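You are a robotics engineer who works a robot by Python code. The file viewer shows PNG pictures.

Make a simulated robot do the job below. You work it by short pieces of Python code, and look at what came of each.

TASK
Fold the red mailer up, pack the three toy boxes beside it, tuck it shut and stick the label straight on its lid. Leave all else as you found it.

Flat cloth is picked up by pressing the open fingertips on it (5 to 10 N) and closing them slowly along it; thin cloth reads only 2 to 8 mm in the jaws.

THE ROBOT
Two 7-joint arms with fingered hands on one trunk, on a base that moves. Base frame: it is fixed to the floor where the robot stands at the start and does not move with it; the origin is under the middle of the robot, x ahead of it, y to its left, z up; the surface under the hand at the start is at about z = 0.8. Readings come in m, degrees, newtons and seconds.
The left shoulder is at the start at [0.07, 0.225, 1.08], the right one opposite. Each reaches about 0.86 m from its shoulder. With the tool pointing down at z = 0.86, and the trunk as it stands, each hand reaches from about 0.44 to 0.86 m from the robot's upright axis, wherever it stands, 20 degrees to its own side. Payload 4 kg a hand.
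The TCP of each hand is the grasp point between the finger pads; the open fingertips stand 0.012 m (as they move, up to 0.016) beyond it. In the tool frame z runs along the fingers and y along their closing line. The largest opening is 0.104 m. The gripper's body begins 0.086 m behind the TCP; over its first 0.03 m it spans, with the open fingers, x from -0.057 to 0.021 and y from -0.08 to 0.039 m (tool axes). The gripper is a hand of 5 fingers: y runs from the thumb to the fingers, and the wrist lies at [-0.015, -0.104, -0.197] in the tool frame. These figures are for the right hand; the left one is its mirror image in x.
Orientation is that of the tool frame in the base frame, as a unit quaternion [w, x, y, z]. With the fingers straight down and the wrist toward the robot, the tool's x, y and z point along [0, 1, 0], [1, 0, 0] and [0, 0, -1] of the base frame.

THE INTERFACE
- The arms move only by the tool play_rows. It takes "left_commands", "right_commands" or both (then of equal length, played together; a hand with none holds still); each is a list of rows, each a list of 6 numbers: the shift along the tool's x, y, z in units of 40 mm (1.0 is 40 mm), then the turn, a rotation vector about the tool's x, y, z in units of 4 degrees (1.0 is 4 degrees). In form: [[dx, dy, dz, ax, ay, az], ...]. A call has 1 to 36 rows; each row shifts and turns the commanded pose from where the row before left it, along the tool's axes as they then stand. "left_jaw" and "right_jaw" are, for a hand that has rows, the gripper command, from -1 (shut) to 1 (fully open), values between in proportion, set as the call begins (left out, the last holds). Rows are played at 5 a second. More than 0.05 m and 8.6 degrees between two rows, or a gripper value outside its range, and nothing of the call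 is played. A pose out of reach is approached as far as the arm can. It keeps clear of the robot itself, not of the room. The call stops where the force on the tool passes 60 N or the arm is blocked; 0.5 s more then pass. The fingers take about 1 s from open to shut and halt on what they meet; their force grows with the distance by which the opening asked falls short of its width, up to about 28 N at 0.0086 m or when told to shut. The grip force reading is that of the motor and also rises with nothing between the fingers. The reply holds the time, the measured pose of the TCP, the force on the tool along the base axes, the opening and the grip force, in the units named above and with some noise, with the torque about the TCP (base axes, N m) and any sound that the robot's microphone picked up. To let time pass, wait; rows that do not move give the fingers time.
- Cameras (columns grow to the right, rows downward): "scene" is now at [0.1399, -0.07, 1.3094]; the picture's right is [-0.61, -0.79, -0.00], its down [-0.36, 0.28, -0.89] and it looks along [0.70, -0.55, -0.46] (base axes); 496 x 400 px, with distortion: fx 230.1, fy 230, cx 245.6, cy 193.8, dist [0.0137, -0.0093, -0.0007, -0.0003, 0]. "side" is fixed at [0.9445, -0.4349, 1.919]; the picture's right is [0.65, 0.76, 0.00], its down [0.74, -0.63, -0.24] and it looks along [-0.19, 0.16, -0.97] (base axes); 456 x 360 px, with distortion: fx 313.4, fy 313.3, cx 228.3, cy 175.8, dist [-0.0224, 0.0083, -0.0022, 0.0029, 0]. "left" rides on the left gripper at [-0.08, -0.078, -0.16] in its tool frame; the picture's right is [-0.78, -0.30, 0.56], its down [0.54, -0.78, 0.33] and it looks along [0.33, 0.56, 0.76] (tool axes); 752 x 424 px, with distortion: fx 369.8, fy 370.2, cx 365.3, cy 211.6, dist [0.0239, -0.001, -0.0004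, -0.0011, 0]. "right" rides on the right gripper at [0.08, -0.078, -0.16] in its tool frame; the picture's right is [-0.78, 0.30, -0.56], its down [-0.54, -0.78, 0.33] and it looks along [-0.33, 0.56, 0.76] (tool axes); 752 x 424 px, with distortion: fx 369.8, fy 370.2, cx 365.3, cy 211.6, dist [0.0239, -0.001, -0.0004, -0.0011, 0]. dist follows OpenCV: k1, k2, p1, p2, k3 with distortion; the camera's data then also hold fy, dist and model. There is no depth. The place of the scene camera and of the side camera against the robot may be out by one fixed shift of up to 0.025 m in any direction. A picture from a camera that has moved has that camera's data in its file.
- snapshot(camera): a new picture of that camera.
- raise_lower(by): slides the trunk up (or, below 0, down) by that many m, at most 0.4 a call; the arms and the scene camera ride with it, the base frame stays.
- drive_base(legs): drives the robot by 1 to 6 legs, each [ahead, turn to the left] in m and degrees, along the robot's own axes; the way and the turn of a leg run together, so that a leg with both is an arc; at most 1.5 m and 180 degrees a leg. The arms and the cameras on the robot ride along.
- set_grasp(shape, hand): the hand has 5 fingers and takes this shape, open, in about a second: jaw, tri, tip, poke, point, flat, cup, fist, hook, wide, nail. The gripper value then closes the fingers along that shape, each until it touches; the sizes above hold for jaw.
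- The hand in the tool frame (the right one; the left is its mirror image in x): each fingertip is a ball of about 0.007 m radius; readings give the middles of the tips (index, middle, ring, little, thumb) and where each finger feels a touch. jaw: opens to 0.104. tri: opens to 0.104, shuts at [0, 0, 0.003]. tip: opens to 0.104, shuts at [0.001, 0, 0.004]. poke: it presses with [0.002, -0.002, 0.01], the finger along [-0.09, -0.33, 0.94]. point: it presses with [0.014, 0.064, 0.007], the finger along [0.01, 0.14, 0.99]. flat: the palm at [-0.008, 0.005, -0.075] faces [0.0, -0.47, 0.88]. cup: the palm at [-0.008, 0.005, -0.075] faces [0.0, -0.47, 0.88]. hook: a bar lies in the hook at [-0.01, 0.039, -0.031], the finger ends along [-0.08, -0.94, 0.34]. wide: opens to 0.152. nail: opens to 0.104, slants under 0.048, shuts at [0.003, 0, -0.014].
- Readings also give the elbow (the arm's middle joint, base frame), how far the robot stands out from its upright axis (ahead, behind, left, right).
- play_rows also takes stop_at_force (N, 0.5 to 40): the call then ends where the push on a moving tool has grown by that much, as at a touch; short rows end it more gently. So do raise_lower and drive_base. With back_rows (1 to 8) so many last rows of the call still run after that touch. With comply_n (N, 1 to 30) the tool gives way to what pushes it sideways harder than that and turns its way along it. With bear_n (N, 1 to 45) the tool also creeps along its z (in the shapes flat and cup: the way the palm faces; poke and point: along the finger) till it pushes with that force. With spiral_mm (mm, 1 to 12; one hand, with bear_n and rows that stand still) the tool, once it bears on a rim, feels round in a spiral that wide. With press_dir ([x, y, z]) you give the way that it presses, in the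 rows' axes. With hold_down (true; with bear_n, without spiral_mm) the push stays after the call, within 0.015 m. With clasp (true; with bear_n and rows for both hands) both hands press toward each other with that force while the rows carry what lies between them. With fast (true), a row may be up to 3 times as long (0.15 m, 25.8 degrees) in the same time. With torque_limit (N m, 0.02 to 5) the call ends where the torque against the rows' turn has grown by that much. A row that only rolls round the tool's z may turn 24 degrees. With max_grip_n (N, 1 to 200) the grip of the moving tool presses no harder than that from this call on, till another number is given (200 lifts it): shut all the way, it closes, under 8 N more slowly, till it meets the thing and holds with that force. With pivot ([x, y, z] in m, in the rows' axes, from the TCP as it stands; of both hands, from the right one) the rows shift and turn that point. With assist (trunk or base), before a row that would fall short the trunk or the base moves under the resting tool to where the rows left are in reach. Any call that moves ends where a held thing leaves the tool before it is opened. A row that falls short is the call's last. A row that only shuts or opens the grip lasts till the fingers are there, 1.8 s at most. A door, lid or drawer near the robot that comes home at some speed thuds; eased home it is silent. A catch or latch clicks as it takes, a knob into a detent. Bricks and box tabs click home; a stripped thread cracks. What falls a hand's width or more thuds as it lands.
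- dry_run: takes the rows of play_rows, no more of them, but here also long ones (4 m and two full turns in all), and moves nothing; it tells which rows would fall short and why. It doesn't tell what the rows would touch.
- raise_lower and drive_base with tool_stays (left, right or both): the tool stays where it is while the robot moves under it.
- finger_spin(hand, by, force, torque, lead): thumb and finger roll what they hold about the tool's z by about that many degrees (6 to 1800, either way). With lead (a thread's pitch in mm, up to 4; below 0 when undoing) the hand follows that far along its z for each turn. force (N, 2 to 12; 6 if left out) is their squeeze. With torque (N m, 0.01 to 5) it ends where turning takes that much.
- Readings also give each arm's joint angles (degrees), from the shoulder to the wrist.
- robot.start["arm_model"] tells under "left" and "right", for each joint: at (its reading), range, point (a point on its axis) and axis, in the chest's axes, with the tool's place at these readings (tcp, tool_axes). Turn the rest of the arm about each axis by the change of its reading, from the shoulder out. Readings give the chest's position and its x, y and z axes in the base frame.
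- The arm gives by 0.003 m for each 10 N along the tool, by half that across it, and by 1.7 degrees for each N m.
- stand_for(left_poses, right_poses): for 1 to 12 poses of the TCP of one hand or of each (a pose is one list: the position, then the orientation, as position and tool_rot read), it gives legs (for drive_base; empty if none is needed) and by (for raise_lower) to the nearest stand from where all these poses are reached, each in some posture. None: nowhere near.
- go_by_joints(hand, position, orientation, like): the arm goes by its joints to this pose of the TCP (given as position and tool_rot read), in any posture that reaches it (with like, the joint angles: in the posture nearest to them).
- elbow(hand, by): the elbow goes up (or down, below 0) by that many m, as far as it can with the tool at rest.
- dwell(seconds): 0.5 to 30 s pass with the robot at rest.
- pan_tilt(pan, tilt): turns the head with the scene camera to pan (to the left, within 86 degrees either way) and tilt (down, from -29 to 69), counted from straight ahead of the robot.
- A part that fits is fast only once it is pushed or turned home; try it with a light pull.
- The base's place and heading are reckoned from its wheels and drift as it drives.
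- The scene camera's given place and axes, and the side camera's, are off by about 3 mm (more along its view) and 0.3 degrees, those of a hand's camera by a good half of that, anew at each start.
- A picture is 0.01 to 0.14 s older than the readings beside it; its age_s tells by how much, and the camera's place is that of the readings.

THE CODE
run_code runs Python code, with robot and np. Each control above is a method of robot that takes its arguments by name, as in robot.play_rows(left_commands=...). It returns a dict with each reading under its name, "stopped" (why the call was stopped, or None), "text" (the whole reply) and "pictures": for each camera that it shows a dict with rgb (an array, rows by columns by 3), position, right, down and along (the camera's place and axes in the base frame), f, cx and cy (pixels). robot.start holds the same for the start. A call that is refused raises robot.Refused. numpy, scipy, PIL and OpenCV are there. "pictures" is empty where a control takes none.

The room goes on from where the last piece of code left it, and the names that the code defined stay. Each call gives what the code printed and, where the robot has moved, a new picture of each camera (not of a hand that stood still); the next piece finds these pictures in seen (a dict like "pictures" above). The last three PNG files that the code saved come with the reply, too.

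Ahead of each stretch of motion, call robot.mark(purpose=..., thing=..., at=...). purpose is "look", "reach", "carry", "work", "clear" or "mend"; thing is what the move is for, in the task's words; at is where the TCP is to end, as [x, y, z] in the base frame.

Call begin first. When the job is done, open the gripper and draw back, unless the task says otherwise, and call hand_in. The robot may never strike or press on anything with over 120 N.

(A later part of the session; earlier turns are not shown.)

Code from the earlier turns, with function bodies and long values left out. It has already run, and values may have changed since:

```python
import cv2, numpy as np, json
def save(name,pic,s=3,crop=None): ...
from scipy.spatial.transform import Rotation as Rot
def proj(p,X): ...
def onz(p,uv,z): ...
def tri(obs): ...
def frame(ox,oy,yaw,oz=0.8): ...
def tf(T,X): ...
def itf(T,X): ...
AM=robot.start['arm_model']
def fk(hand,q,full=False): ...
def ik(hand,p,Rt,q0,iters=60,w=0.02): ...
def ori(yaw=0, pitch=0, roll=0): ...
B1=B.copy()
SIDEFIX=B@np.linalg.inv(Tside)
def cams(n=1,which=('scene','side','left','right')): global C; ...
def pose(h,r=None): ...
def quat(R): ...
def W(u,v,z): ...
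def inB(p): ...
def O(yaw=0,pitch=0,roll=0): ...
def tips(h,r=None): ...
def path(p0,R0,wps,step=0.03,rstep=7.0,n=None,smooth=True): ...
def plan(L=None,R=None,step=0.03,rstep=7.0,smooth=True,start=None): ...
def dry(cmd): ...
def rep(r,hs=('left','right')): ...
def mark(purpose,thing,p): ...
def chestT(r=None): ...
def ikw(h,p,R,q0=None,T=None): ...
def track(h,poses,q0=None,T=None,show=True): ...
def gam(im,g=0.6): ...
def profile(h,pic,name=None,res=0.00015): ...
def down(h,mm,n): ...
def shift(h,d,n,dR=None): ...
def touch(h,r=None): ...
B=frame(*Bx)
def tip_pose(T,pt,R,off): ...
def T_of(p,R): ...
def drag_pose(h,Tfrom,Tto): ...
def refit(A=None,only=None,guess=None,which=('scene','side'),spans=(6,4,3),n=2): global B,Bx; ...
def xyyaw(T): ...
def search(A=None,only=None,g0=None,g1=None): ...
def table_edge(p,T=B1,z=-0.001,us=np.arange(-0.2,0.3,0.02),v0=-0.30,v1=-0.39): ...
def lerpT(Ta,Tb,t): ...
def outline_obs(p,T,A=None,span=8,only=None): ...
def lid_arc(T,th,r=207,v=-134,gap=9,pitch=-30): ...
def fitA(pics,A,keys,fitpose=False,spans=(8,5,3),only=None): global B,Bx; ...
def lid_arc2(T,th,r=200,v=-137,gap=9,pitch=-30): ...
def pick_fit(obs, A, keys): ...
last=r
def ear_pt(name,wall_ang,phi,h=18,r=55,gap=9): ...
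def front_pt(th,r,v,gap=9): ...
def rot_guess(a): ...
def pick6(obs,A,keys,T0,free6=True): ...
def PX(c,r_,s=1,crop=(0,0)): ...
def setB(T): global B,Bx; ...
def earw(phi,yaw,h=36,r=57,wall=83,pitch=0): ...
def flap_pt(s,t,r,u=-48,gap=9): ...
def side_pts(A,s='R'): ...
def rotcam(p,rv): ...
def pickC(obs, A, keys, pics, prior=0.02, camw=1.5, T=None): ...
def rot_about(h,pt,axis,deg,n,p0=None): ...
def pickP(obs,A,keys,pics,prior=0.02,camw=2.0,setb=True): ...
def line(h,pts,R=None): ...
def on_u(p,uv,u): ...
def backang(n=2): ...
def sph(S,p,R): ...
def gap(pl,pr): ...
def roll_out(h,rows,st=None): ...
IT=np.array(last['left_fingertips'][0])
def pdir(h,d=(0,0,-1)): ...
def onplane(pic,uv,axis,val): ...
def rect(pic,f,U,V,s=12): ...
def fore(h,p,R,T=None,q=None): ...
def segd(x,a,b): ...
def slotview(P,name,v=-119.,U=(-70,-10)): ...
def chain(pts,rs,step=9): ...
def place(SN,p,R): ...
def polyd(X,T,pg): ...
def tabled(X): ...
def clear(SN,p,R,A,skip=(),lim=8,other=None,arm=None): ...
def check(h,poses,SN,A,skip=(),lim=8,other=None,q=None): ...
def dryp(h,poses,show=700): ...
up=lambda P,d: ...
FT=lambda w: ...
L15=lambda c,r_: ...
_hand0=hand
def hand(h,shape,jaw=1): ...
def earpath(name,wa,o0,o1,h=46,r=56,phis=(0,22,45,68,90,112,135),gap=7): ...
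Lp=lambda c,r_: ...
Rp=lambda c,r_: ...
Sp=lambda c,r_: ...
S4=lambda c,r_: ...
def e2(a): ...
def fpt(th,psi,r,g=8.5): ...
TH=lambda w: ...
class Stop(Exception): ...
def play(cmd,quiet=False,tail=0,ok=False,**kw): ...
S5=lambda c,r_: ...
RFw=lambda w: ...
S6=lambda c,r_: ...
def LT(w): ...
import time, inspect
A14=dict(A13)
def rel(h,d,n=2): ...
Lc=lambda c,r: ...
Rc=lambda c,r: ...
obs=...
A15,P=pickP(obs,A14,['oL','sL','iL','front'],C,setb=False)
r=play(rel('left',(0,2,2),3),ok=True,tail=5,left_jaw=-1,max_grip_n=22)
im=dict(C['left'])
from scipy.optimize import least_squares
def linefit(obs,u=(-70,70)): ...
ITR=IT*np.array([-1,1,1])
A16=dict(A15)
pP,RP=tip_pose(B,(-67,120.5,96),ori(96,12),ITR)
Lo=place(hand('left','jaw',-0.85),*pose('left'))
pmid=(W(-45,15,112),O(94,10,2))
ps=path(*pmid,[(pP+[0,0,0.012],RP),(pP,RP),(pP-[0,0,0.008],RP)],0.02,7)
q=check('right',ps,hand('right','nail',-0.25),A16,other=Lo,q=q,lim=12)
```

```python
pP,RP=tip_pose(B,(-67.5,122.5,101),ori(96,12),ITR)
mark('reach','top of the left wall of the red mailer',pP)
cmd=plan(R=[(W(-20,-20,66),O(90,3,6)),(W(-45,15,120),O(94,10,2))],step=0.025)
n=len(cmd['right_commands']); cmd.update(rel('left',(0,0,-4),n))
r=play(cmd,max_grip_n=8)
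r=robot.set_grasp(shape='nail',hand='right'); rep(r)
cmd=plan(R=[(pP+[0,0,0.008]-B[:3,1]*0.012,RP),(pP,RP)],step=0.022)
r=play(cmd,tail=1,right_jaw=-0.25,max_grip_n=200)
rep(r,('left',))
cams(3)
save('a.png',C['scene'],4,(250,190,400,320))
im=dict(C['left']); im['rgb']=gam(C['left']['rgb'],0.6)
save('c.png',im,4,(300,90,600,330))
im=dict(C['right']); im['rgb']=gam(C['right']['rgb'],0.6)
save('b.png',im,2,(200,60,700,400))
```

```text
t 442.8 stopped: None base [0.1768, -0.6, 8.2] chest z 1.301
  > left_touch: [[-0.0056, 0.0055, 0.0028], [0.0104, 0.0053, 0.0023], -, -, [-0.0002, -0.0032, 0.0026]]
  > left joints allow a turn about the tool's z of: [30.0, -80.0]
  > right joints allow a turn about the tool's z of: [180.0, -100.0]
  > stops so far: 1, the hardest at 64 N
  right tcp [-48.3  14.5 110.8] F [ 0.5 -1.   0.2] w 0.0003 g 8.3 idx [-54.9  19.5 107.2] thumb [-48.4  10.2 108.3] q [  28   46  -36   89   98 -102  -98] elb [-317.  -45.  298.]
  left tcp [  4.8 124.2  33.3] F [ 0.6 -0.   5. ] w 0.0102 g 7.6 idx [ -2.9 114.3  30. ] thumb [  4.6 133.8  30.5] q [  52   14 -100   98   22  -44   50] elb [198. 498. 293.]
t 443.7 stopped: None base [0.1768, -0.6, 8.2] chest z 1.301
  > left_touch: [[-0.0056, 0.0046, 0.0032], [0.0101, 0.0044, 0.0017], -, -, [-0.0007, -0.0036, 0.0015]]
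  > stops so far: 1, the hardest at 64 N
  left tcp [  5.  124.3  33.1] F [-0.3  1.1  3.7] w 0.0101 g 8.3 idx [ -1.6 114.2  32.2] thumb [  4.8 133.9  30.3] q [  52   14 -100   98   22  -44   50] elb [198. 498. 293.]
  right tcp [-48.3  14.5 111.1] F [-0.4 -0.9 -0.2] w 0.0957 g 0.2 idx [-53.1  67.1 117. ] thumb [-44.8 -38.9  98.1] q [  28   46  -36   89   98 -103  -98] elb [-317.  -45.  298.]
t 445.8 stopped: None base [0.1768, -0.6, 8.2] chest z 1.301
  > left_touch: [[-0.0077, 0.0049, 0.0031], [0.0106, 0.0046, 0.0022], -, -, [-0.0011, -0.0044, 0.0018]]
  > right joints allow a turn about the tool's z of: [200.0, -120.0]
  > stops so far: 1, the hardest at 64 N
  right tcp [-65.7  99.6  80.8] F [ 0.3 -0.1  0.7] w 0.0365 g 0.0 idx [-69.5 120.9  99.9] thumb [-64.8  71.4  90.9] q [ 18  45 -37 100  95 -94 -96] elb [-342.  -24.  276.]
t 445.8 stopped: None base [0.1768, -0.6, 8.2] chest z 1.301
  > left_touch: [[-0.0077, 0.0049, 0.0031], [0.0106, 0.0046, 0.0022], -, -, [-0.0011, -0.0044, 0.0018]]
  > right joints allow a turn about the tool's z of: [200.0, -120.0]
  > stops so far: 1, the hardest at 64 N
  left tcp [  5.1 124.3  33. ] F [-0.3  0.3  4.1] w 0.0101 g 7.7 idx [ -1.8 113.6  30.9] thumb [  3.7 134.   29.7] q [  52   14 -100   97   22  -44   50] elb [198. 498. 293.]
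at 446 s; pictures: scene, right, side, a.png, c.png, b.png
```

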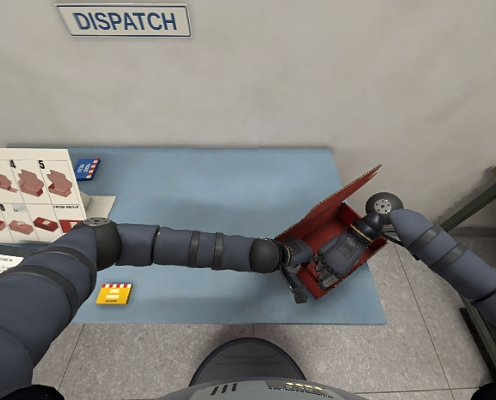

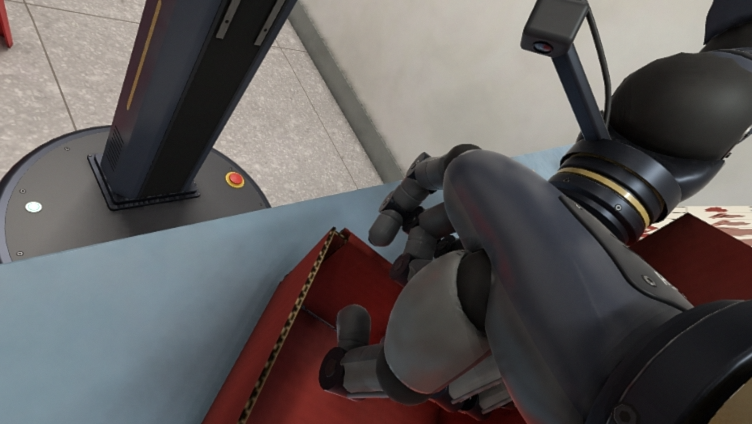

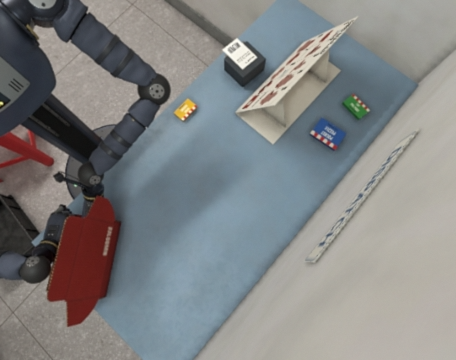

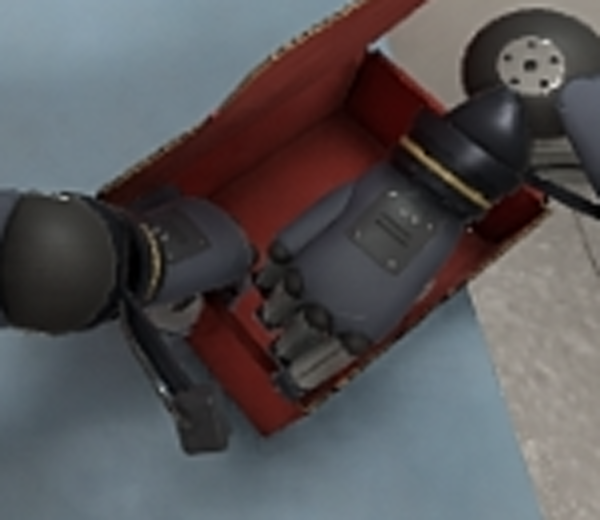

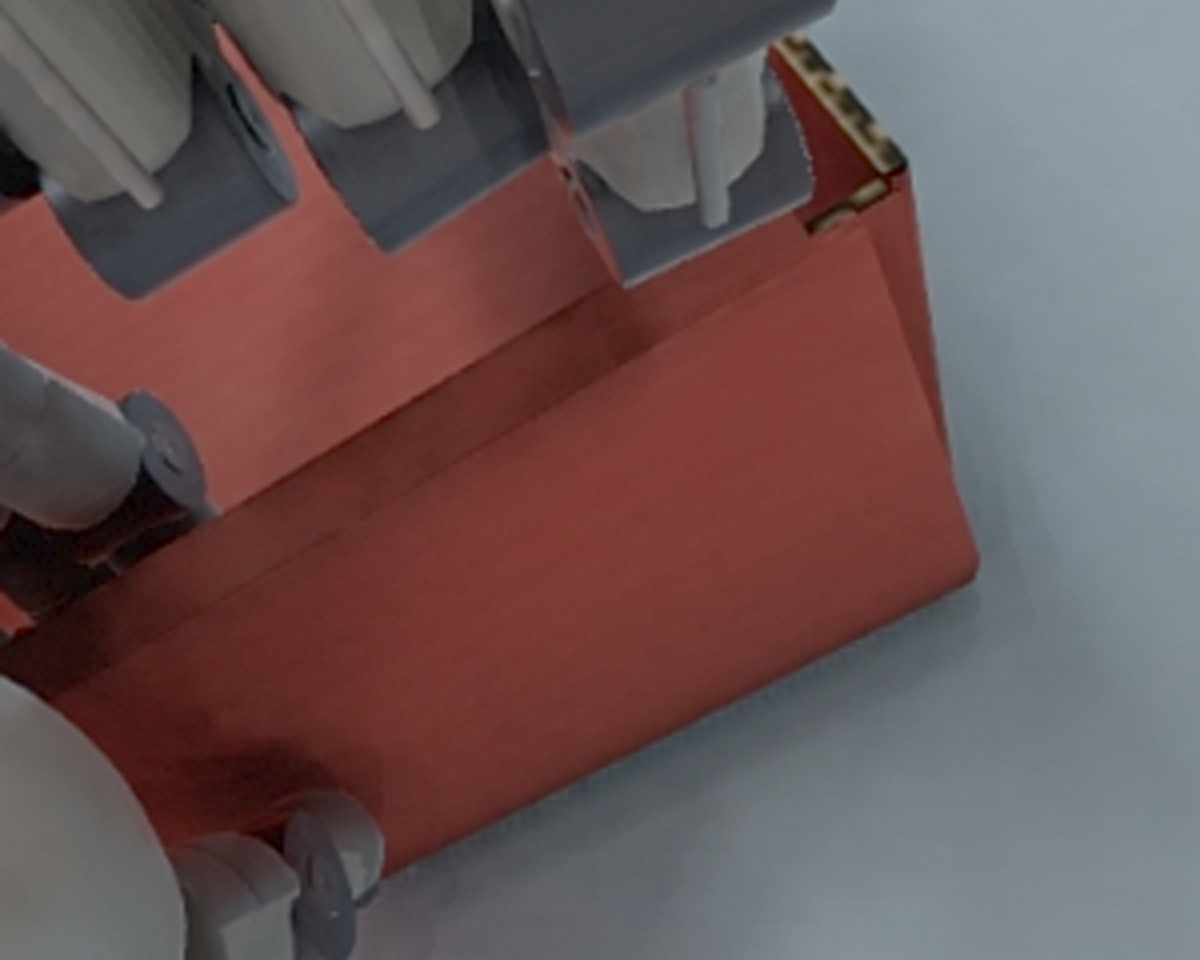

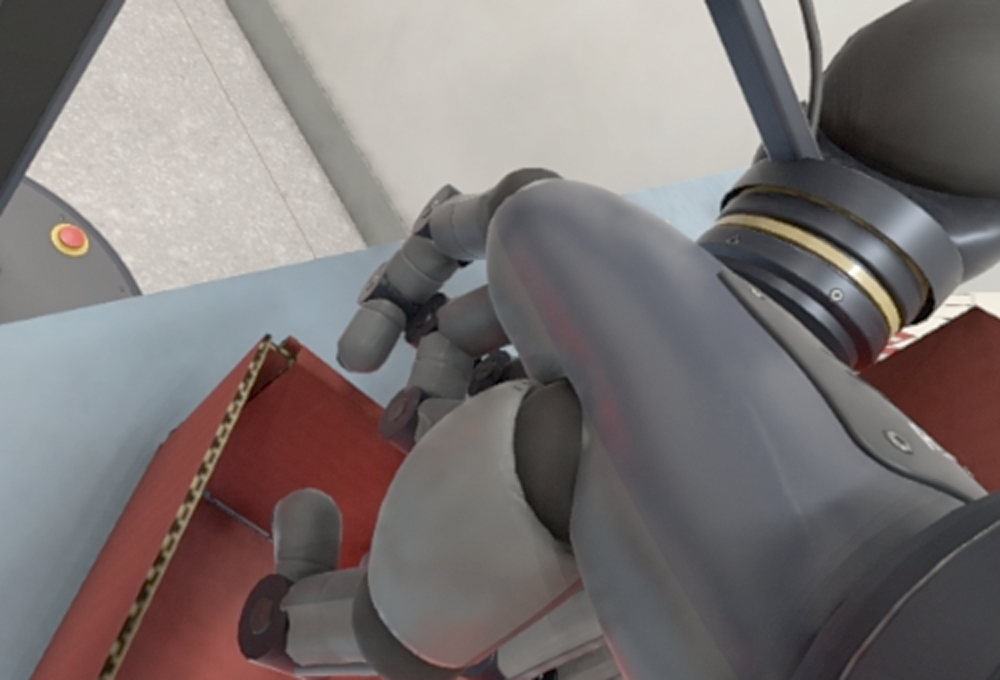

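```python
mark('work','tabs of the left inner wall',pose('right')[0]-[0,0,0.012])
r=play(rel('right',(1.5,1.5,-9),2),ok=True,stop_at_force=4)
r=play({'right_commands':[[0]*6]*8},ok=True,bear_n=36,press_dir=pdir('right',(0,-0.05,-1)))
rep(r,('left',))
cams(3)
im=dict(C['left']); im['rgb']=gam(C['left']['rgb'],0.6)
save('c.png',im,4,(300,90,600,330))
im=dict(C['right']); im['rgb']=gam(C['right']['rgb'],0.6)
save('b.png',im,4,(250,180,500,400))
```

```text
t 446.5 stopped: None base [0.1768, -0.6, 8.2] chest z 1.301
  > left_touch: [[-0.0052, 0.0044, 0.0039], [0.0098, 0.0046, 0.0018], -, -, [-0.0013, -0.0038, 0.0008]]
  > right joints allow a turn about the tool's z of: [200.0, -120.0]
  > stops so far: 1, the hardest at 64 N
  right tcp [-61.  100.5  72. ] F [ 0.2 -0.1 -0.5] w 0.0399 g 0.0 idx [-65.4 123.5  90.2] thumb [-60.4  70.1  80.2] q [ 18  44 -38  99  95 -93 -97] elb [-338.  -23.  272.]
t 448.6 stopped: None base [0.1768, -0.6, 8.2] chest z 1.3006
  > left_mean force: [2.53, -0.8, 2.51]
  > left_touch: [[-0.0058, 0.0061, 0.0044], [0.0102, 0.006, 0.0027], -, -, [0.0, -0.0032, 0.0018]]
  > right_mean force: [-2.66, -0.53, 26.32]
  > right_touch: [[0.0062, 0.0216, -0.0102], -, -, -, -]
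  > right joints allow a turn about the tool's z of: [210.0, -110.0]
  > heard: click, click
  > stops so far: 1, the hardest at 64 N
  right tcp [-61.  100.9  65. ] F [-4.3  3.2 40.1] w 0.0405 g 0.1 idx [-65.1 121.9  86.4] thumb [-60.   70.3  72.4] q [ 19  43 -38  96  95 -94 -99] elb [-335.  -20.  270.]
t 448.6 stopped: None base [0.1768, -0.6, 8.2] chest z 1.3006
  > left_mean force: [2.53, -0.8, 2.51]
  > left_touch: [[-0.0058, 0.0061, 0.0044], [0.0102, 0.006, 0.0027], -, -, [0.0, -0.0032, 0.0018]]
  > right_mean force: [-2.66, -0.53, 26.32]
  > right_touch: [[0.0062, 0.0216, -0.0102], -, -, -, -]
  > right joints allow a turn about the tool's z of: [210.0, -110.0]
  > heard: click, click
  > stops so far: 1, the hardest at 64 N
  left tcp [  5.5 125.1  33.1] F [ 1.4 -2.9  2.8] w 0.0089 g 7.5 idx [ -0.4 113.1  30.3] thumb [  5.4 134.3  30.3] q [  51   14 -100   97   22  -44   50] elb [196. 495. 295.]
at 449 s; pictures: scene, right, side, c.png, b.png
```

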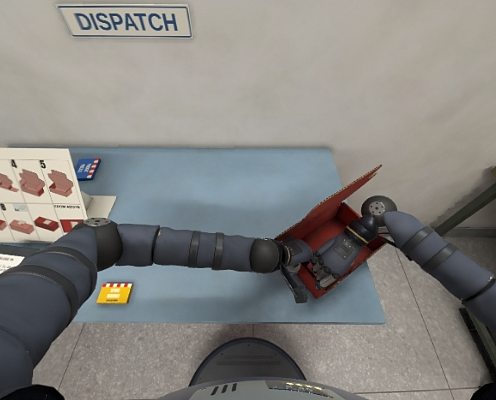

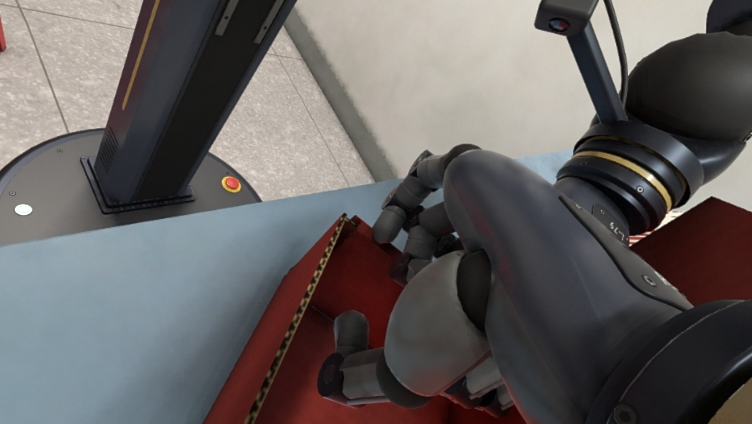

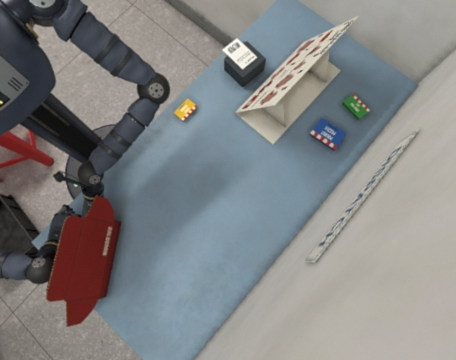

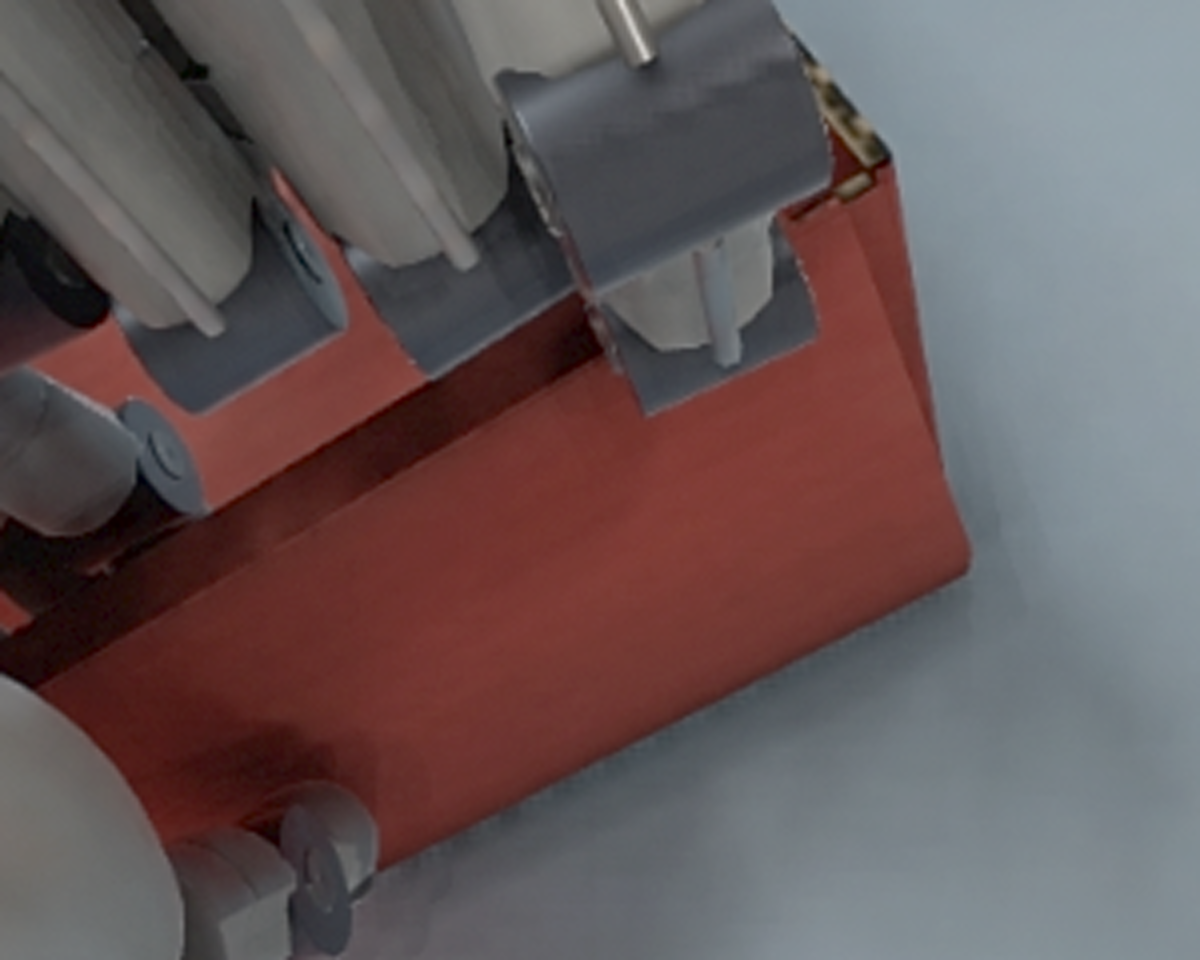

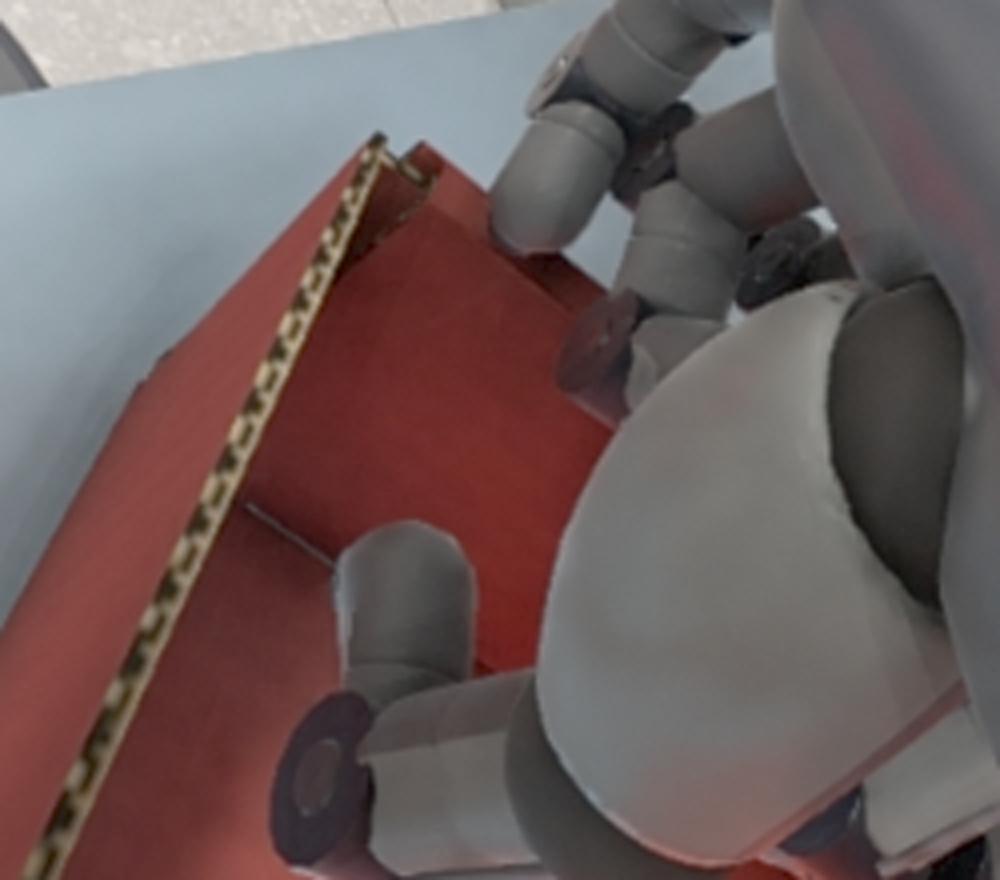

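```python
cams(10,('scene','side'))
save('a.png',C['side'],5,(160,0,420,180))
save('b.png',C['scene'],6,(0,130,170,330))
print(SIDEFIX)
print(C['side']['position'],C['scene']['position'],B1)
```

```text
[[ 0.99999752  0.00222852  0.          0.00907317]
 [-0.00222852  0.99999752  0.          0.0289862 ]
 [ 0.          0.          1.         -0.00116562]
 [ 0.          0.          0.          1.        ]]
[ 0.95250164 -0.40801734  1.91783438] [ 0.30931749 -0.56334778  1.47780188] [[ 0.9908659  -0.13485093  0.          0.6825    ]
 [ 0.13485093  0.9908659   0.         -0.5395    ]
 [ 0.          0.          1.          0.801     ]
 [ 0.          0.          0.          1.        ]]
at 449 s; pictures: a.png, b.png
```

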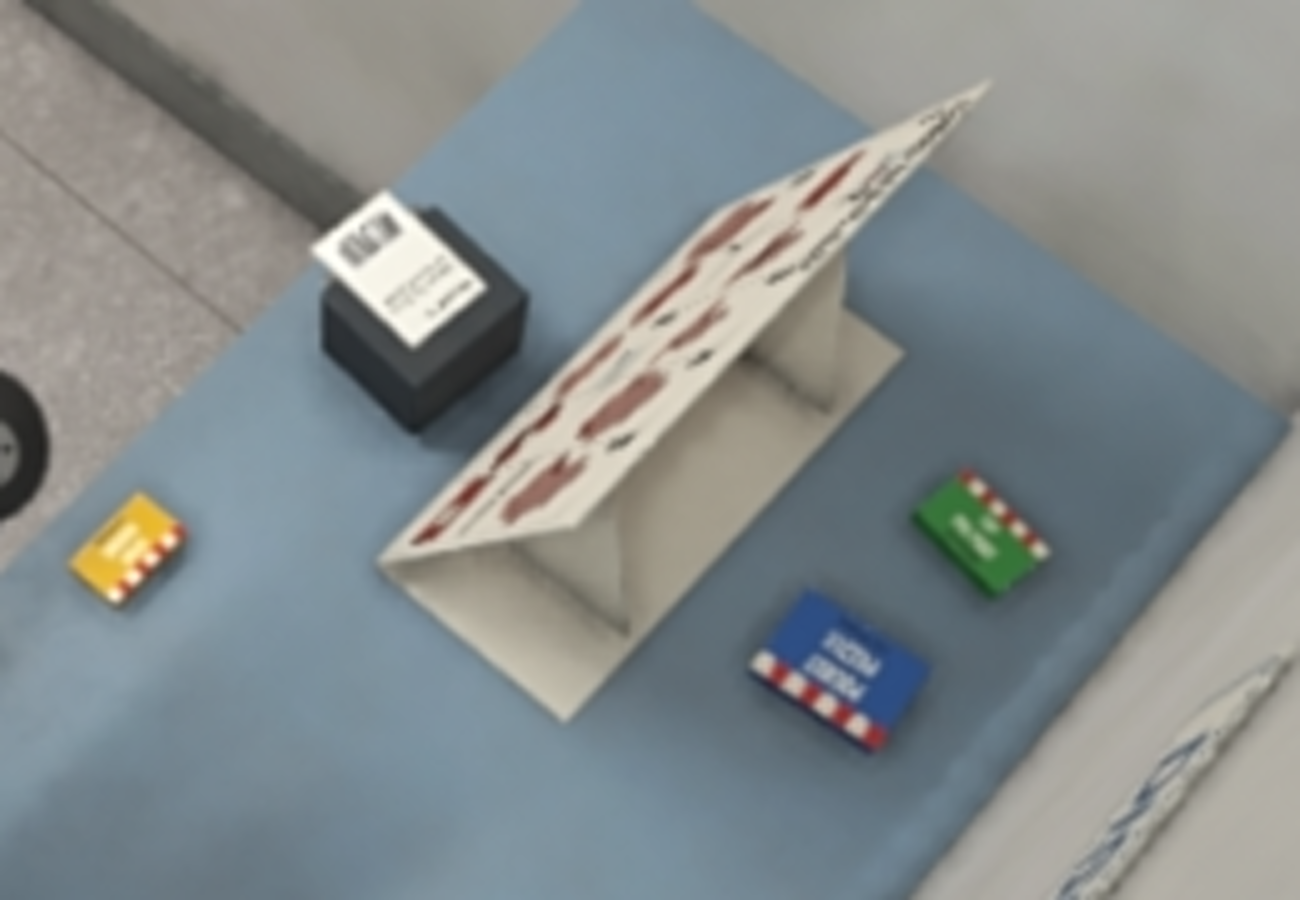

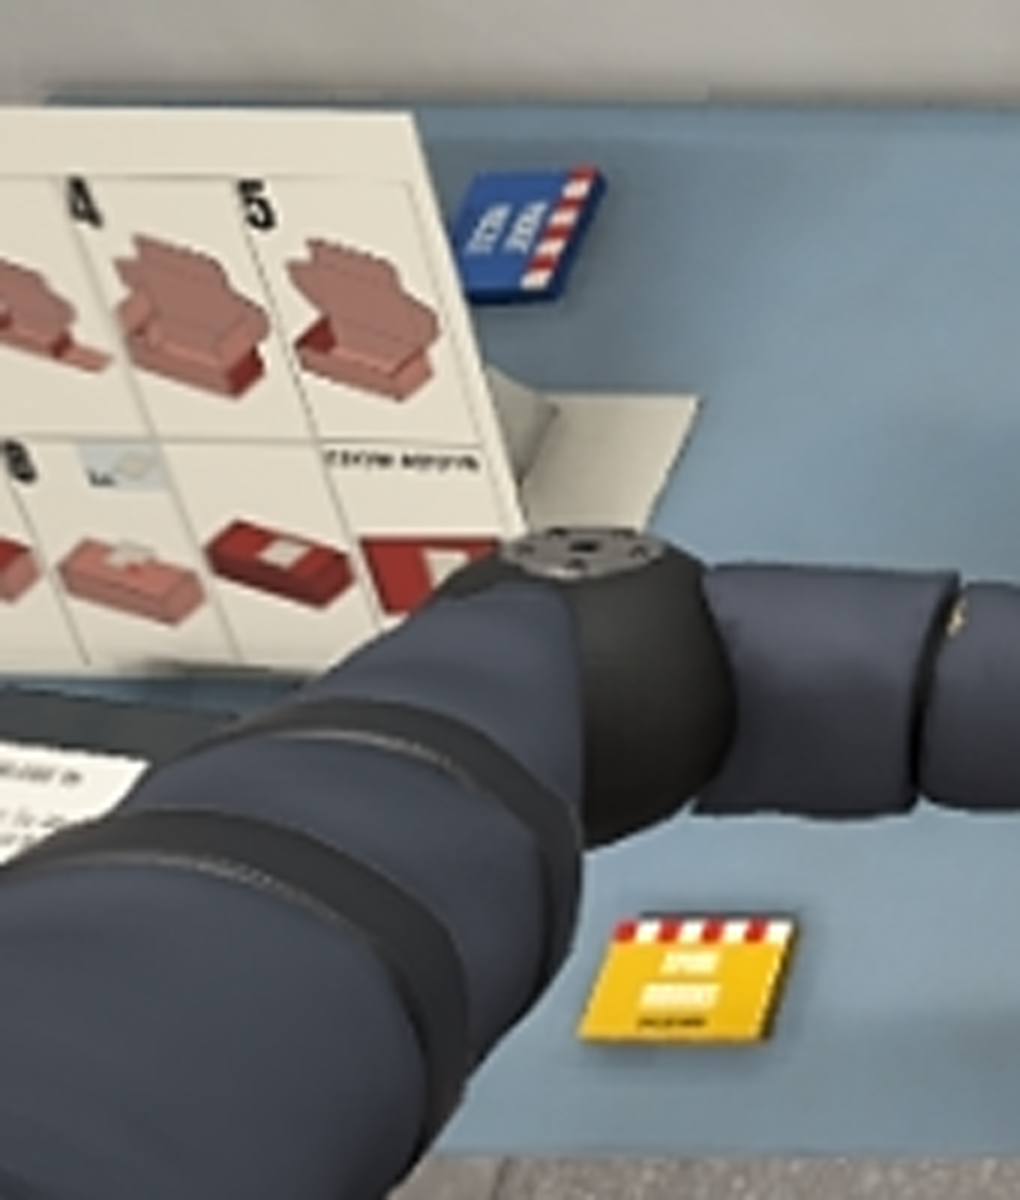

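```python
Sd=lambda c,r:PX(c,r,5,(160,0)); Sc=lambda c,r:PX(c,r,6,(0,130))
def inT(p): return (itf(B1,np.array(p))*1000).round(1)
def WT(u,v,z): return tf(B1,np.array([u,v,z])/1000)
def oz(cam,uv,z): return inT(onz(C[cam],uv,0.801+z/1000))
def t2(a,b):
    x=tri([(C['side'],Sd(*a)),(C['scene'],Sc(*b))]); 
    return inT(x[0] if isinstance(x,tuple) else x),(x[1] if isinstance(x,tuple) else '')
print('card top right',t2((575,525),(412,113)))
print('card base back right',t2((566,722),(699,396)))
print('blue far right top',t2((880,745),(598,168)))
print('blue near right top',t2((750,665),(548,290)))
print('yellow',t2((138,493),(580,1040)),t2((72,565),(762,1040)),t2((115,604),(795,918)),t2((187,530),(620,920)))
print('label far right',t2((413,348),(148,763)))
for n,z,pts in (('cardbase',0,[(378,565),(566,722),(906,352),(712,212)]),('cardtop',265,[(575,525),(992,80)]),('blue',22,[(812,588),(932,668),(880,745),(750,665)]),('green',22,[(962,470),(1051,552),(1003,590),(913,512)]),('yellow',18,[(138,493),(72,565),(115,604),(187,530)]),('label',100,[(312,250),(386,192),(487,287),(413,348)]),('block',100,[(325,292),(432,207),(528,295),(415,385)]),('blockfoot',0,[(322,347),(415,432),(522,345)]),('table',0,[(1290,425),(690,0),(585,0),(0,575)])):
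    print(n,[oz('side',Sd(*p),z) for p in pts])
```

```text
card top right (array([101.6, 509. , 262.1]), [array([-0.1,  0.4]), array([-0.6, -0.1])])
card base back right (array([142.6, 508.2,   1.3]), [array([ 0.1, -0.2]), array([ 0.2, -0. ])])
blue far right top (array([330.9, 641.9,  13.6]), [array([-0.1,  0.4]), array([-0.4, -0. ])])
blue near right top (array([219.3, 629.6,  11.6]), [array([-0.1,  0.2]), array([-0.3, -0. ])])
yellow (array([-225.7,  428.9,    8.1]), [array([-0.1,  0.3]), array([-0.6,  0.1])]) (array([-224. ,  351.2,    2.9]), [array([-0.2,  0.5]), array([-0.9,  0.2])]) (array([-173. ,  348.2,   12.2]), [array([-0.1,  0.4]), array([-0.6,  0.1])]) (array([-174.2,  430.1,   10.9]), [array([-0.1,  0.4]), array([-0.6,  0.1])])
label far right (array([-124.5,  635.4,   70.6]), [array([-0. ,  0.1]), array([-0.2,  0. ])])
cardbase [array([-48.3, 511.1,   0. ]), array([142.6, 508.1,   0. ]), array([146.8, 932. ,   0. ]), array([-50.8, 931.2,   0. ])]
cardtop [array([101.5, 509. , 265. ]), array([103. , 930.1, 265. ])]
blue [array([216.4, 705.7,  22. ]), array([322.8, 713.6,  22. ]), array([330.1, 639.2,  22. ]), array([219.6, 625.5,  22. ])]
green [array([243.2, 861.1,  22. ]), array([334.8, 850.1,  22. ]), array([325.7, 800.2,  22. ]), array([236.1, 807.3,  22. ])]
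yellow [array([-221.8,  427.1,   18. ]), array([-218.1,  349.9,   18. ]), array([-171.3,  348.3,   18. ]), array([-172. ,  429.3,   18. ])]
label [array([-223.9,  633.1,  100. ]), array([-215.6,  707.5,  100. ]), array([-105.6,  695.3,  100. ]), array([-113.2,  620.5,  100. ])]
block [array([-192.7,  612.9,  100. ]), array([-181. ,  720.4,  100. ]), array([-78.5, 710.2, 100. ]), array([-92.1, 598.5, 100. ])]
blockfoot [array([-207.9,  624.6,    0. ]), array([-101.9,  616.6,    0. ]), array([-88.4, 732.4,   0. ])]
table [array([ 414.8, 1082.1,    0. ]), array([-195.8, 1085. ,    0. ]), array([-263.4, 1025.3,    0. ]), array([-262.5,  311. ,    0. ])]
at 449 s; pictures: none, as the robot has not moved
```

```python
im=dict(C['right']); im['rgb']=gam(C['right']['rgb'],0.5)
save('a.png',im,3,(0,0,340,280))
save('b.png',gam(C['side']['rgb'],0.6),5,(0,20,170,260))
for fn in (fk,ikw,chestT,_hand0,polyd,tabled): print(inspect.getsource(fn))
print(robot.start['arm_model']['left'])
```

```text
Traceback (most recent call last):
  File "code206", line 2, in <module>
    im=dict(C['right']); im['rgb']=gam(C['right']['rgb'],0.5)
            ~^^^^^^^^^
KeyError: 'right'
at 449 s; pictures: none, as the robot has not moved
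```

```python
cams(4)
im=dict(C['right']); im['rgb']=gam(C['right']['rgb'],0.5)
save('a.png',im,3,(0,0,340,280))
save('b.png',gam(C['side']['rgb'],0.6),5,(0,20,170,260))
print(robot.start['arm_model']['left'])
```

```text
{'at': [117.9, 1.77, -83.45, 82.65, -99.87, 94.99, -100.09], 'range': [[-66.0, 170.0], [-23.0, 147.0], [-147.0, 147.0], [2.0, 144.0], [-164.0, 164.0], [-115.0, 115.0], [-172.0, 172.0]], 'point': [[0.0699, 0.1552, 0.0], [0.0699, 0.2252, 0.0], [0.1573, 0.2283, 0.0463], [0.3608, 0.2156, 0.1567], [0.387, 0.1215, 0.183], [0.4054, -0.0853, 0.2198], [0.4385, -0.0853, 0.1759]], 'axis': [[0.0, -1.0, 0.0002], [-0.4681, 0.0002, 0.8837], [-0.8832, -0.031, -0.4679], [0.4682, -0.1142, -0.8762], [-0.087, 0.9808, -0.1743], [0.7861, 0.1751, 0.5928], [-0.6021, -0.0001, 0.7985]], 'slides': [False, False, False, False, False, False, False], 'tcp': [0.5099, -0.1003, 0.0226], 'tool_axes': [[0.0, 1.0, 0.0001], [1.0, 0.0, 0.0003], [0.0003, 0.0001, -1.0]]}
at 449 s; pictures: a.png, b.png
```

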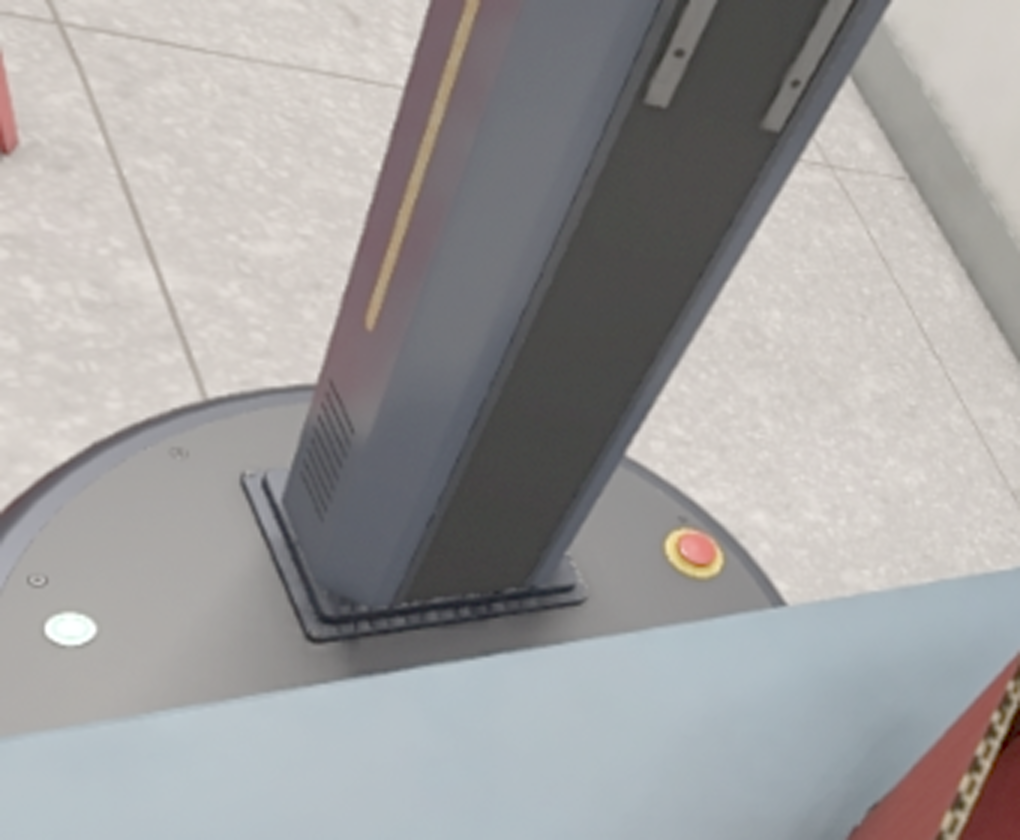

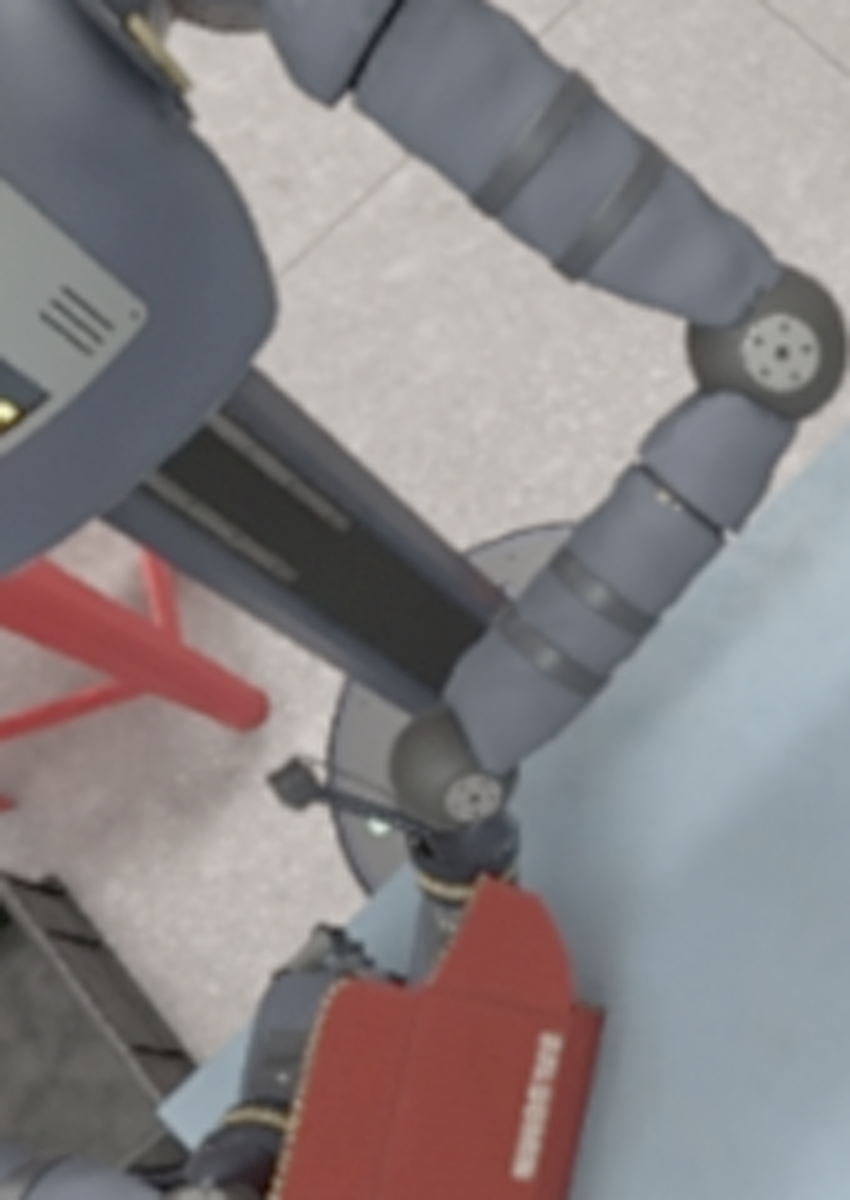

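```python
bx,by,bh=last['robot x, y, heading']; TR=frame(bx,by,bh,0) if True else None
print(TR)
def inR(p): return (itf(TR,np.array(p))*1000).round()
R3=lambda c,r:PX(c,r,3,(0,0))
for z in (0.15,0.2,0.25):
    print(z,'plate',[inR(onz(C['right'],R3(*p),z))[:2] for p in [(240,478),(310,640),(588,598)]],'col',[inR(onz(C['right'],R3(*p),z+0.02))[:2] for p in [(282,505),(322,590),(395,603),(545,585)]],'rim',[np.linalg.norm(inR(onz(C['right'],R3(*p),z))[:2]).round() for p in [(0,515),(200,400),(640,465),(785,605)]])
S5=lambda c,r:PX(c,r,5,(0,20))
for z in (1.0,1.05,1.1,1.15): print(z,[inR(onz(C['side'],S5(*p),z))[:2] for p in [(275,310),(250,365),(100,520),(0,575)]])
```

```text
[[ 0.98977623 -0.14262893  0.          0.1768    ]
 [ 0.14262893  0.98977623  0.         -0.6       ]
 [ 0.          0.          1.          0.        ]
 [ 0.          0.          0.          1.        ]]
0.15 plate [array([-250.,  -54.]), array([-106.,  -52.]), array([-108.,  156.])] col [array([-211.,  -42.]), array([-135.,  -39.]), array([-116.,    2.]), array([-115.,  115.])] rim [np.float64(295.0), np.float64(328.0), np.float64(359.0), np.float64(349.0)]
0.2 plate [array([-215.,  -70.]), array([-80., -68.]), array([-82., 127.])] col [array([-177.,  -59.]), array([-106.,  -57.]), array([-89., -17.]), array([-88.,  88.])] rim [np.float64(276.0), np.float64(293.0), np.float64(311.0), np.float64(306.0)]
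0.25 plate [array([-181.,  -86.]), array([-53., -84.]), array([-55.,  99.])] col [array([-144.,  -76.]), array([-77., -74.]), array([-61., -37.]), array([-60.,  62.])] rim [np.float64(260.0), np.float64(261.0), np.float64(262.0), np.float64(264.0)]
1.0 [array([  0., 118.]), array([18., 80.]), array([ 28., -56.]), array([   8., -123.])]
1.05 [array([ 43., 115.]), array([60., 80.]), array([ 70., -48.]), array([  51., -112.])]
1.1 [array([ 87., 113.]), array([103.,  80.]), array([111., -41.]), array([  94., -101.])]
1.15 [array([130., 111.]), array([145.,  80.]), array([153., -34.]), array([137., -90.])]
at 449 s; pictures: none, as the robot has not moved
```

```python
def OT(yaw=0,pitch=0,roll=0): return B1[:3,:3]@ori(yaw,pitch,roll)
def standT(u,v,hd,z=1.301):
    T=np.eye(4); T[:3,:3]=B1[:3,:3]@Rot.from_euler('z',hd,degrees=True).as_matrix(); T[:3,3]=WT(u,v,0); T[2,3]=z; return T
def cardd(X):
    a=np.array([-49,0.]);b=np.array([102,262.]); P=X[:,[0,2]]; t=np.clip((P-a)@(b-a)/((b-a)@(b-a)),0,1); d=np.linalg.norm(P-a-t[:,None]*(b-a),axis=1)
    dv=np.maximum(np.maximum(509-X[:,1],X[:,1]-932),0); d1=np.hypot(d,dv)
    a=np.array([135,0.]);b=np.array([55,180.]); t=np.clip((P-a)@(b-a)/((b-a)@(b-a)),0,1); d=np.linalg.norm(P-a-t[:,None]*(b-a),axis=1)
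    dv=np.maximum(np.maximum(560-X[:,1],X[:,1]-880),0)
    return np.minimum(d1,np.hypot(d,dv))
def armS(h,q,T):
    t,R,pts,ax=fk(h,q,True); P=itf(B1,tf(T,pts))*1000
    X=np.r_[np.linspace(P[1],P[3],8),np.linspace(P[3],P[5],8)]; r=np.r_[[52]*8,np.linspace(48,42,8)]
    return X,r,P
def handT(h,SN,p,R):
    S,N=SN; return itf(B1,p+(S[:,:3]/1000)@R.T)*1000,S[:,3],N
rng=np.random.default_rng(0)
def family(h,p,R,T,n=40):
    rg=np.array(AM[h]['range']); out=[]
    for i in range(n):
        q0=rg.mean(1)+(rg[:,1]-rg[:,0])/2*rng.uniform(-.8,.8,7)
        q,e1,e2=ik(h,itf(T,p),T[:3,:3].T@R,q0,40,0.005)
        if e1<0.002 and e2<1: out.append(q)
    return out
def showfam(h,p,R,T,n=30,k=6):
    F=family(h,p,R,T,n); rows=[]
    for q in F:
        X,r,P=armS(h,q,T); rows.append((P[3][2],q.round().astype(int),P[3].round(),(cardd(X)-r).min().round()))
    rows.sort(key=lambda x:-x[0])
    for x in [rows[i] for i in np.unique(np.linspace(0,len(rows)-1,k).astype(int))] if rows else []: print('   q',x[1],'elb',x[2],'card',x[3])
    return F
for A_ in ((-360,530,-50),(-340,500,-50)):
    T=standT(*A_); print(A_)
    for nm,p,R in (('green',WT(285,832,10),OT(84,5,-15)),('blue',WT(273,670,10),OT(96,5,-15))):
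        X,r,N=handT('left',hand('left','jaw',0.8),p,R); print(' ',nm,'hand-card',(cardd(X)-r).min().round(),'wrist',X[N=='wrist'].round())
        showfam('left',p,R,T)
```

```text
(-360, 530, -50)
  green hand-card 88.0 wrist [[210. 718. 187.]]
   q [  77   28  145   90 -157   10   96] elb [161. 518. 420.] card 46.0
   q [ 75  25 142  90   2  -9 -60] elb [153. 506. 407.] card 41.0
   q [ -43   58   11   90 -159   80  -31] elb [ 10. 880. 362.] card -22.0
   q [-29  34  30  90  -2 -85 121] elb [-70. 833. 257.] card -33.0
   q [ 23   0  87  90 -49 -55  61] elb [-43. 537. 196.] card -42.0
   q [   5    4   68   90  142   68 -104] elb [-85. 621. 174.] card -34.0
  blue hand-card 80.0 wrist [[223. 543. 187.]]
   q [  78   65 -138   88 -111   74   11] elb [176. 696. 453.] card 64.0
   q [  58   70 -109   88 -120   83    7] elb [159. 733. 424.] card 53.0
   q [ 65  -9 119  88  67  32 -84] elb [ 21. 375. 352.] card 7.0
   q [ 43 -14  90  88 -86 -55  90] elb [-47. 410. 264.] card -10.0
   q [ -1  17  24  88 152 104 -59] elb [-57. 678. 186.] card -41.0
   q [  6   4  38  88 -45 -95 109] elb [-81. 607. 176.] card -41.0
(-340, 500, -50)
  green hand-card 88.0 wrist [[210. 718. 187.]]
   q [  47   89 -117   92 -139   58    2] elb [136. 796. 479.] card 43.0
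   q [  -5   89  -65   92 -139   58    2] elb [134. 798. 478.] card 43.0
   q [ 48   8 118  92 -49 -32  25] elb [ 75. 452. 275.] card -30.0
   q [ 28   1  98  92 -46 -49  49] elb [ -4. 493. 208.] card -38.0
   q [ 18   1  87  92 -42 -56  58] elb [-38. 530. 186.] card -37.0
   q [  3   4  72  92 -34 -66  73] elb [-78. 600. 173.] card -38.0
  blue hand-card 80.0 wrist [[223. 543. 187.]]
   q [  69   72 -126   93 -119   77   12] elb [181. 709. 446.] card 65.0
   q [  50   74 -103   93 -124   83    8] elb [168. 731. 428.] card 57.0
   q [ 74   0 135  93  48  16 -77] elb [ 89. 358. 398.] card 35.0
   q [ 33 -15  82  93 106  61 -93] elb [-56. 413. 230.] card -8.0
   q [  -6   13   29   93  -30 -102  117] elb [-66. 656. 181.] card -45.0
   q [  5   0  45  93 133  91 -77] elb [-86. 568. 172.] card -39.0
at 449 s; pictures: none, as the robot has not moved
```

```python
for A_ in ((-330,540,-52,1.301),(-330,540,-52,1.36)):
    T=standT(*A_); print(A_)
    for nm,p,R in (('green',WT(285,832,10),OT(-96,0,15)),('green0',WT(285,832,10),OT(-96,-8,5)),('blue',WT(273,670,10),OT(-84,0,10))):
        X,r,N=handT('left',hand('left','jaw',0.8),p,R); print(' ',nm,'hand-card',(cardd(X)-r).min().round(),'wrist',X[N=='wrist'].round())
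        showfam('left',p,R,T,40,8)
```

```text
(-330, 540, -52, 1.301)
  green hand-card 82.0 wrist [[260. 939. 204.]]
   q [128  92 140  62  45  57   4] elb [144. 834. 473.] card 78.0
   q [148  92 119  62  47  57   3] elb [147. 831. 473.] card 79.0
   q [  39   88 -135   62   51   59    1] elb [153. 823. 472.] card 81.0
   q [ 124  129 -145   62  -50   59   50] elb [  2. 909. 376.] card -4.0
   q [ 136  139 -132   62  -75   71   57] elb [-24. 887. 320.] card -36.0
   q [-32  35  61  62 -95  83  58] elb [-30. 851. 273.] card -43.0
   q [ -12   29   82   62   54 -101 -128] elb [ -4. 777. 227.] card -40.0
   q [  -8   29   86   62   47 -104 -131] elb [  6. 761. 222.] card -44.0
  green0 hand-card 105.0 wrist [[290. 908. 220.]]
   q [134  88 138  64  30  48  22] elb [155. 821. 487.] card 104.0
   q [ 10  91 -95  64  26  48  24] elb [151. 826. 486.] card 103.0
   q [  54   92 -138   64   24   47   25] elb [147. 831. 486.] card 101.0
   q [-57  57  32  64 -59  58  67] elb [ 32. 903. 393.] card 25.0
   q [ 128  127 -144   64  111  -63 -111] elb [ 18. 900. 370.] card 9.0
   q [-46  48  42  64 -80  69  71] elb [  4. 891. 343.] card -8.0
   q [ 39  38 124  64 139 103  17] elb [154. 640. 301.] card 13.0
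   q [   0   29   86   64   28 -108 -127] elb [ 34. 732. 222.] card -40.0
  blue hand-card 62.0 wrist [[243. 771. 207.]]
   q [145  85 139  90  59  27   2] elb [164. 809. 505.] card 78.0
   q [ 13  93 -85  90  50  23   7] elb [152. 825. 499.] card 75.0
   q [  72   95 -139   90 -143  -20 -164] elb [138. 843. 491.] card 70.0
   q [  80   96 -145   90   33   19   19] elb [134. 847. 488.] card 69.0
   q [-43  40  34  90 -90  50 100] elb [-29. 881. 309.] card -31.0
   q [-35  32  41  90  79 -62 -81] elb [-52. 850. 266.] card -32.0
   q [-14  16  59  90  57 -86 -91] elb [-66. 742. 194.] card -45.0
   q [ -4  11  68  90  46 -95 -98] elb [-55. 687. 180.] card -36.0
(-330, 540, -52, 1.36)
  green hand-card 82.0 wrist [[260. 939. 204.]]
   q [-31  74 -46  48  25  55  13] elb [112. 849. 462.] card 64.0
   q [  23   74 -132   48   65   65    0] elb [155. 795. 458.] card 79.0
   q [  26   73 -139   48   68   67    0] elb [158. 789. 456.] card 80.0
   q [-41  50  23  48 -50  60  42] elb [ 21. 878. 393.] card 9.0
   q [ -36   44   36   48  112  -67 -134] elb [  4. 866. 366.] card -9.0
   q [ -34   42   41   48  105  -70 -133] elb [ -0. 859. 355.] card -16.0
   q [ -13   32   76   48   58  -90 -136] elb [  6. 784. 294.] card -31.0
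   q [  -4   31   89   48 -140   96   39] elb [ 25. 754. 286.] card -37.0
  green0 hand-card 105.0 wrist [[290. 908. 220.]]
   q [  18   79 -110   51   35   51   21] elb [154. 807. 481.] card 103.0
   q [  3  80 -89  51  27  50  24] elb [146. 818. 481.] card 100.0
   q [ -11   79  -69   51 -161  -49 -152] elb [138. 828. 479.] card 96.0
   q [-40  55  19  51 -62  59  60] elb [ 42. 874. 405.] card 33.0
   q [ 148  135 -143   51   93  -71 -117] elb [ 17. 855. 360.] card 4.0
   q [ -22   38   53   51 -108   81   62] elb [  9. 823. 324.] card -13.0
   q [   8   31   96   51   12  -99 -139] elb [ 59. 711. 289.] card -28.0
   q [   4   31   91   51   19  -99 -135] elb [ 50. 722. 287.] card -29.0
  blue hand-card 62.0 wrist [[243. 771. 207.]]
   q [  53   81 -133   79   64   31   -1] elb [172. 789. 509.] card 81.0
   q [  34   83 -110   79   57   28    2] elb [163. 802. 506.] card 78.0
   q [-18  82 -50  79  39  23  14] elb [141. 829. 495.] card 71.0
   q [ -36   77  -26   79 -161  -20 -153] elb [122. 847. 483.] card 65.0
   q [ 61  30 144  79 132  85   8] elb [174. 546. 409.] card 71.0
   q [ 44  16 123  79 159  98  26] elb [103. 522. 328.] card 5.0
   q [-18  20  50  79  64 -72 -95] elb [-62. 766. 264.] card -27.0
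   q [   5    8   77   79   35  -92 -112] elb [-37. 641. 237.] card -43.0
at 449 s; pictures: none, as the robot has not moved
```

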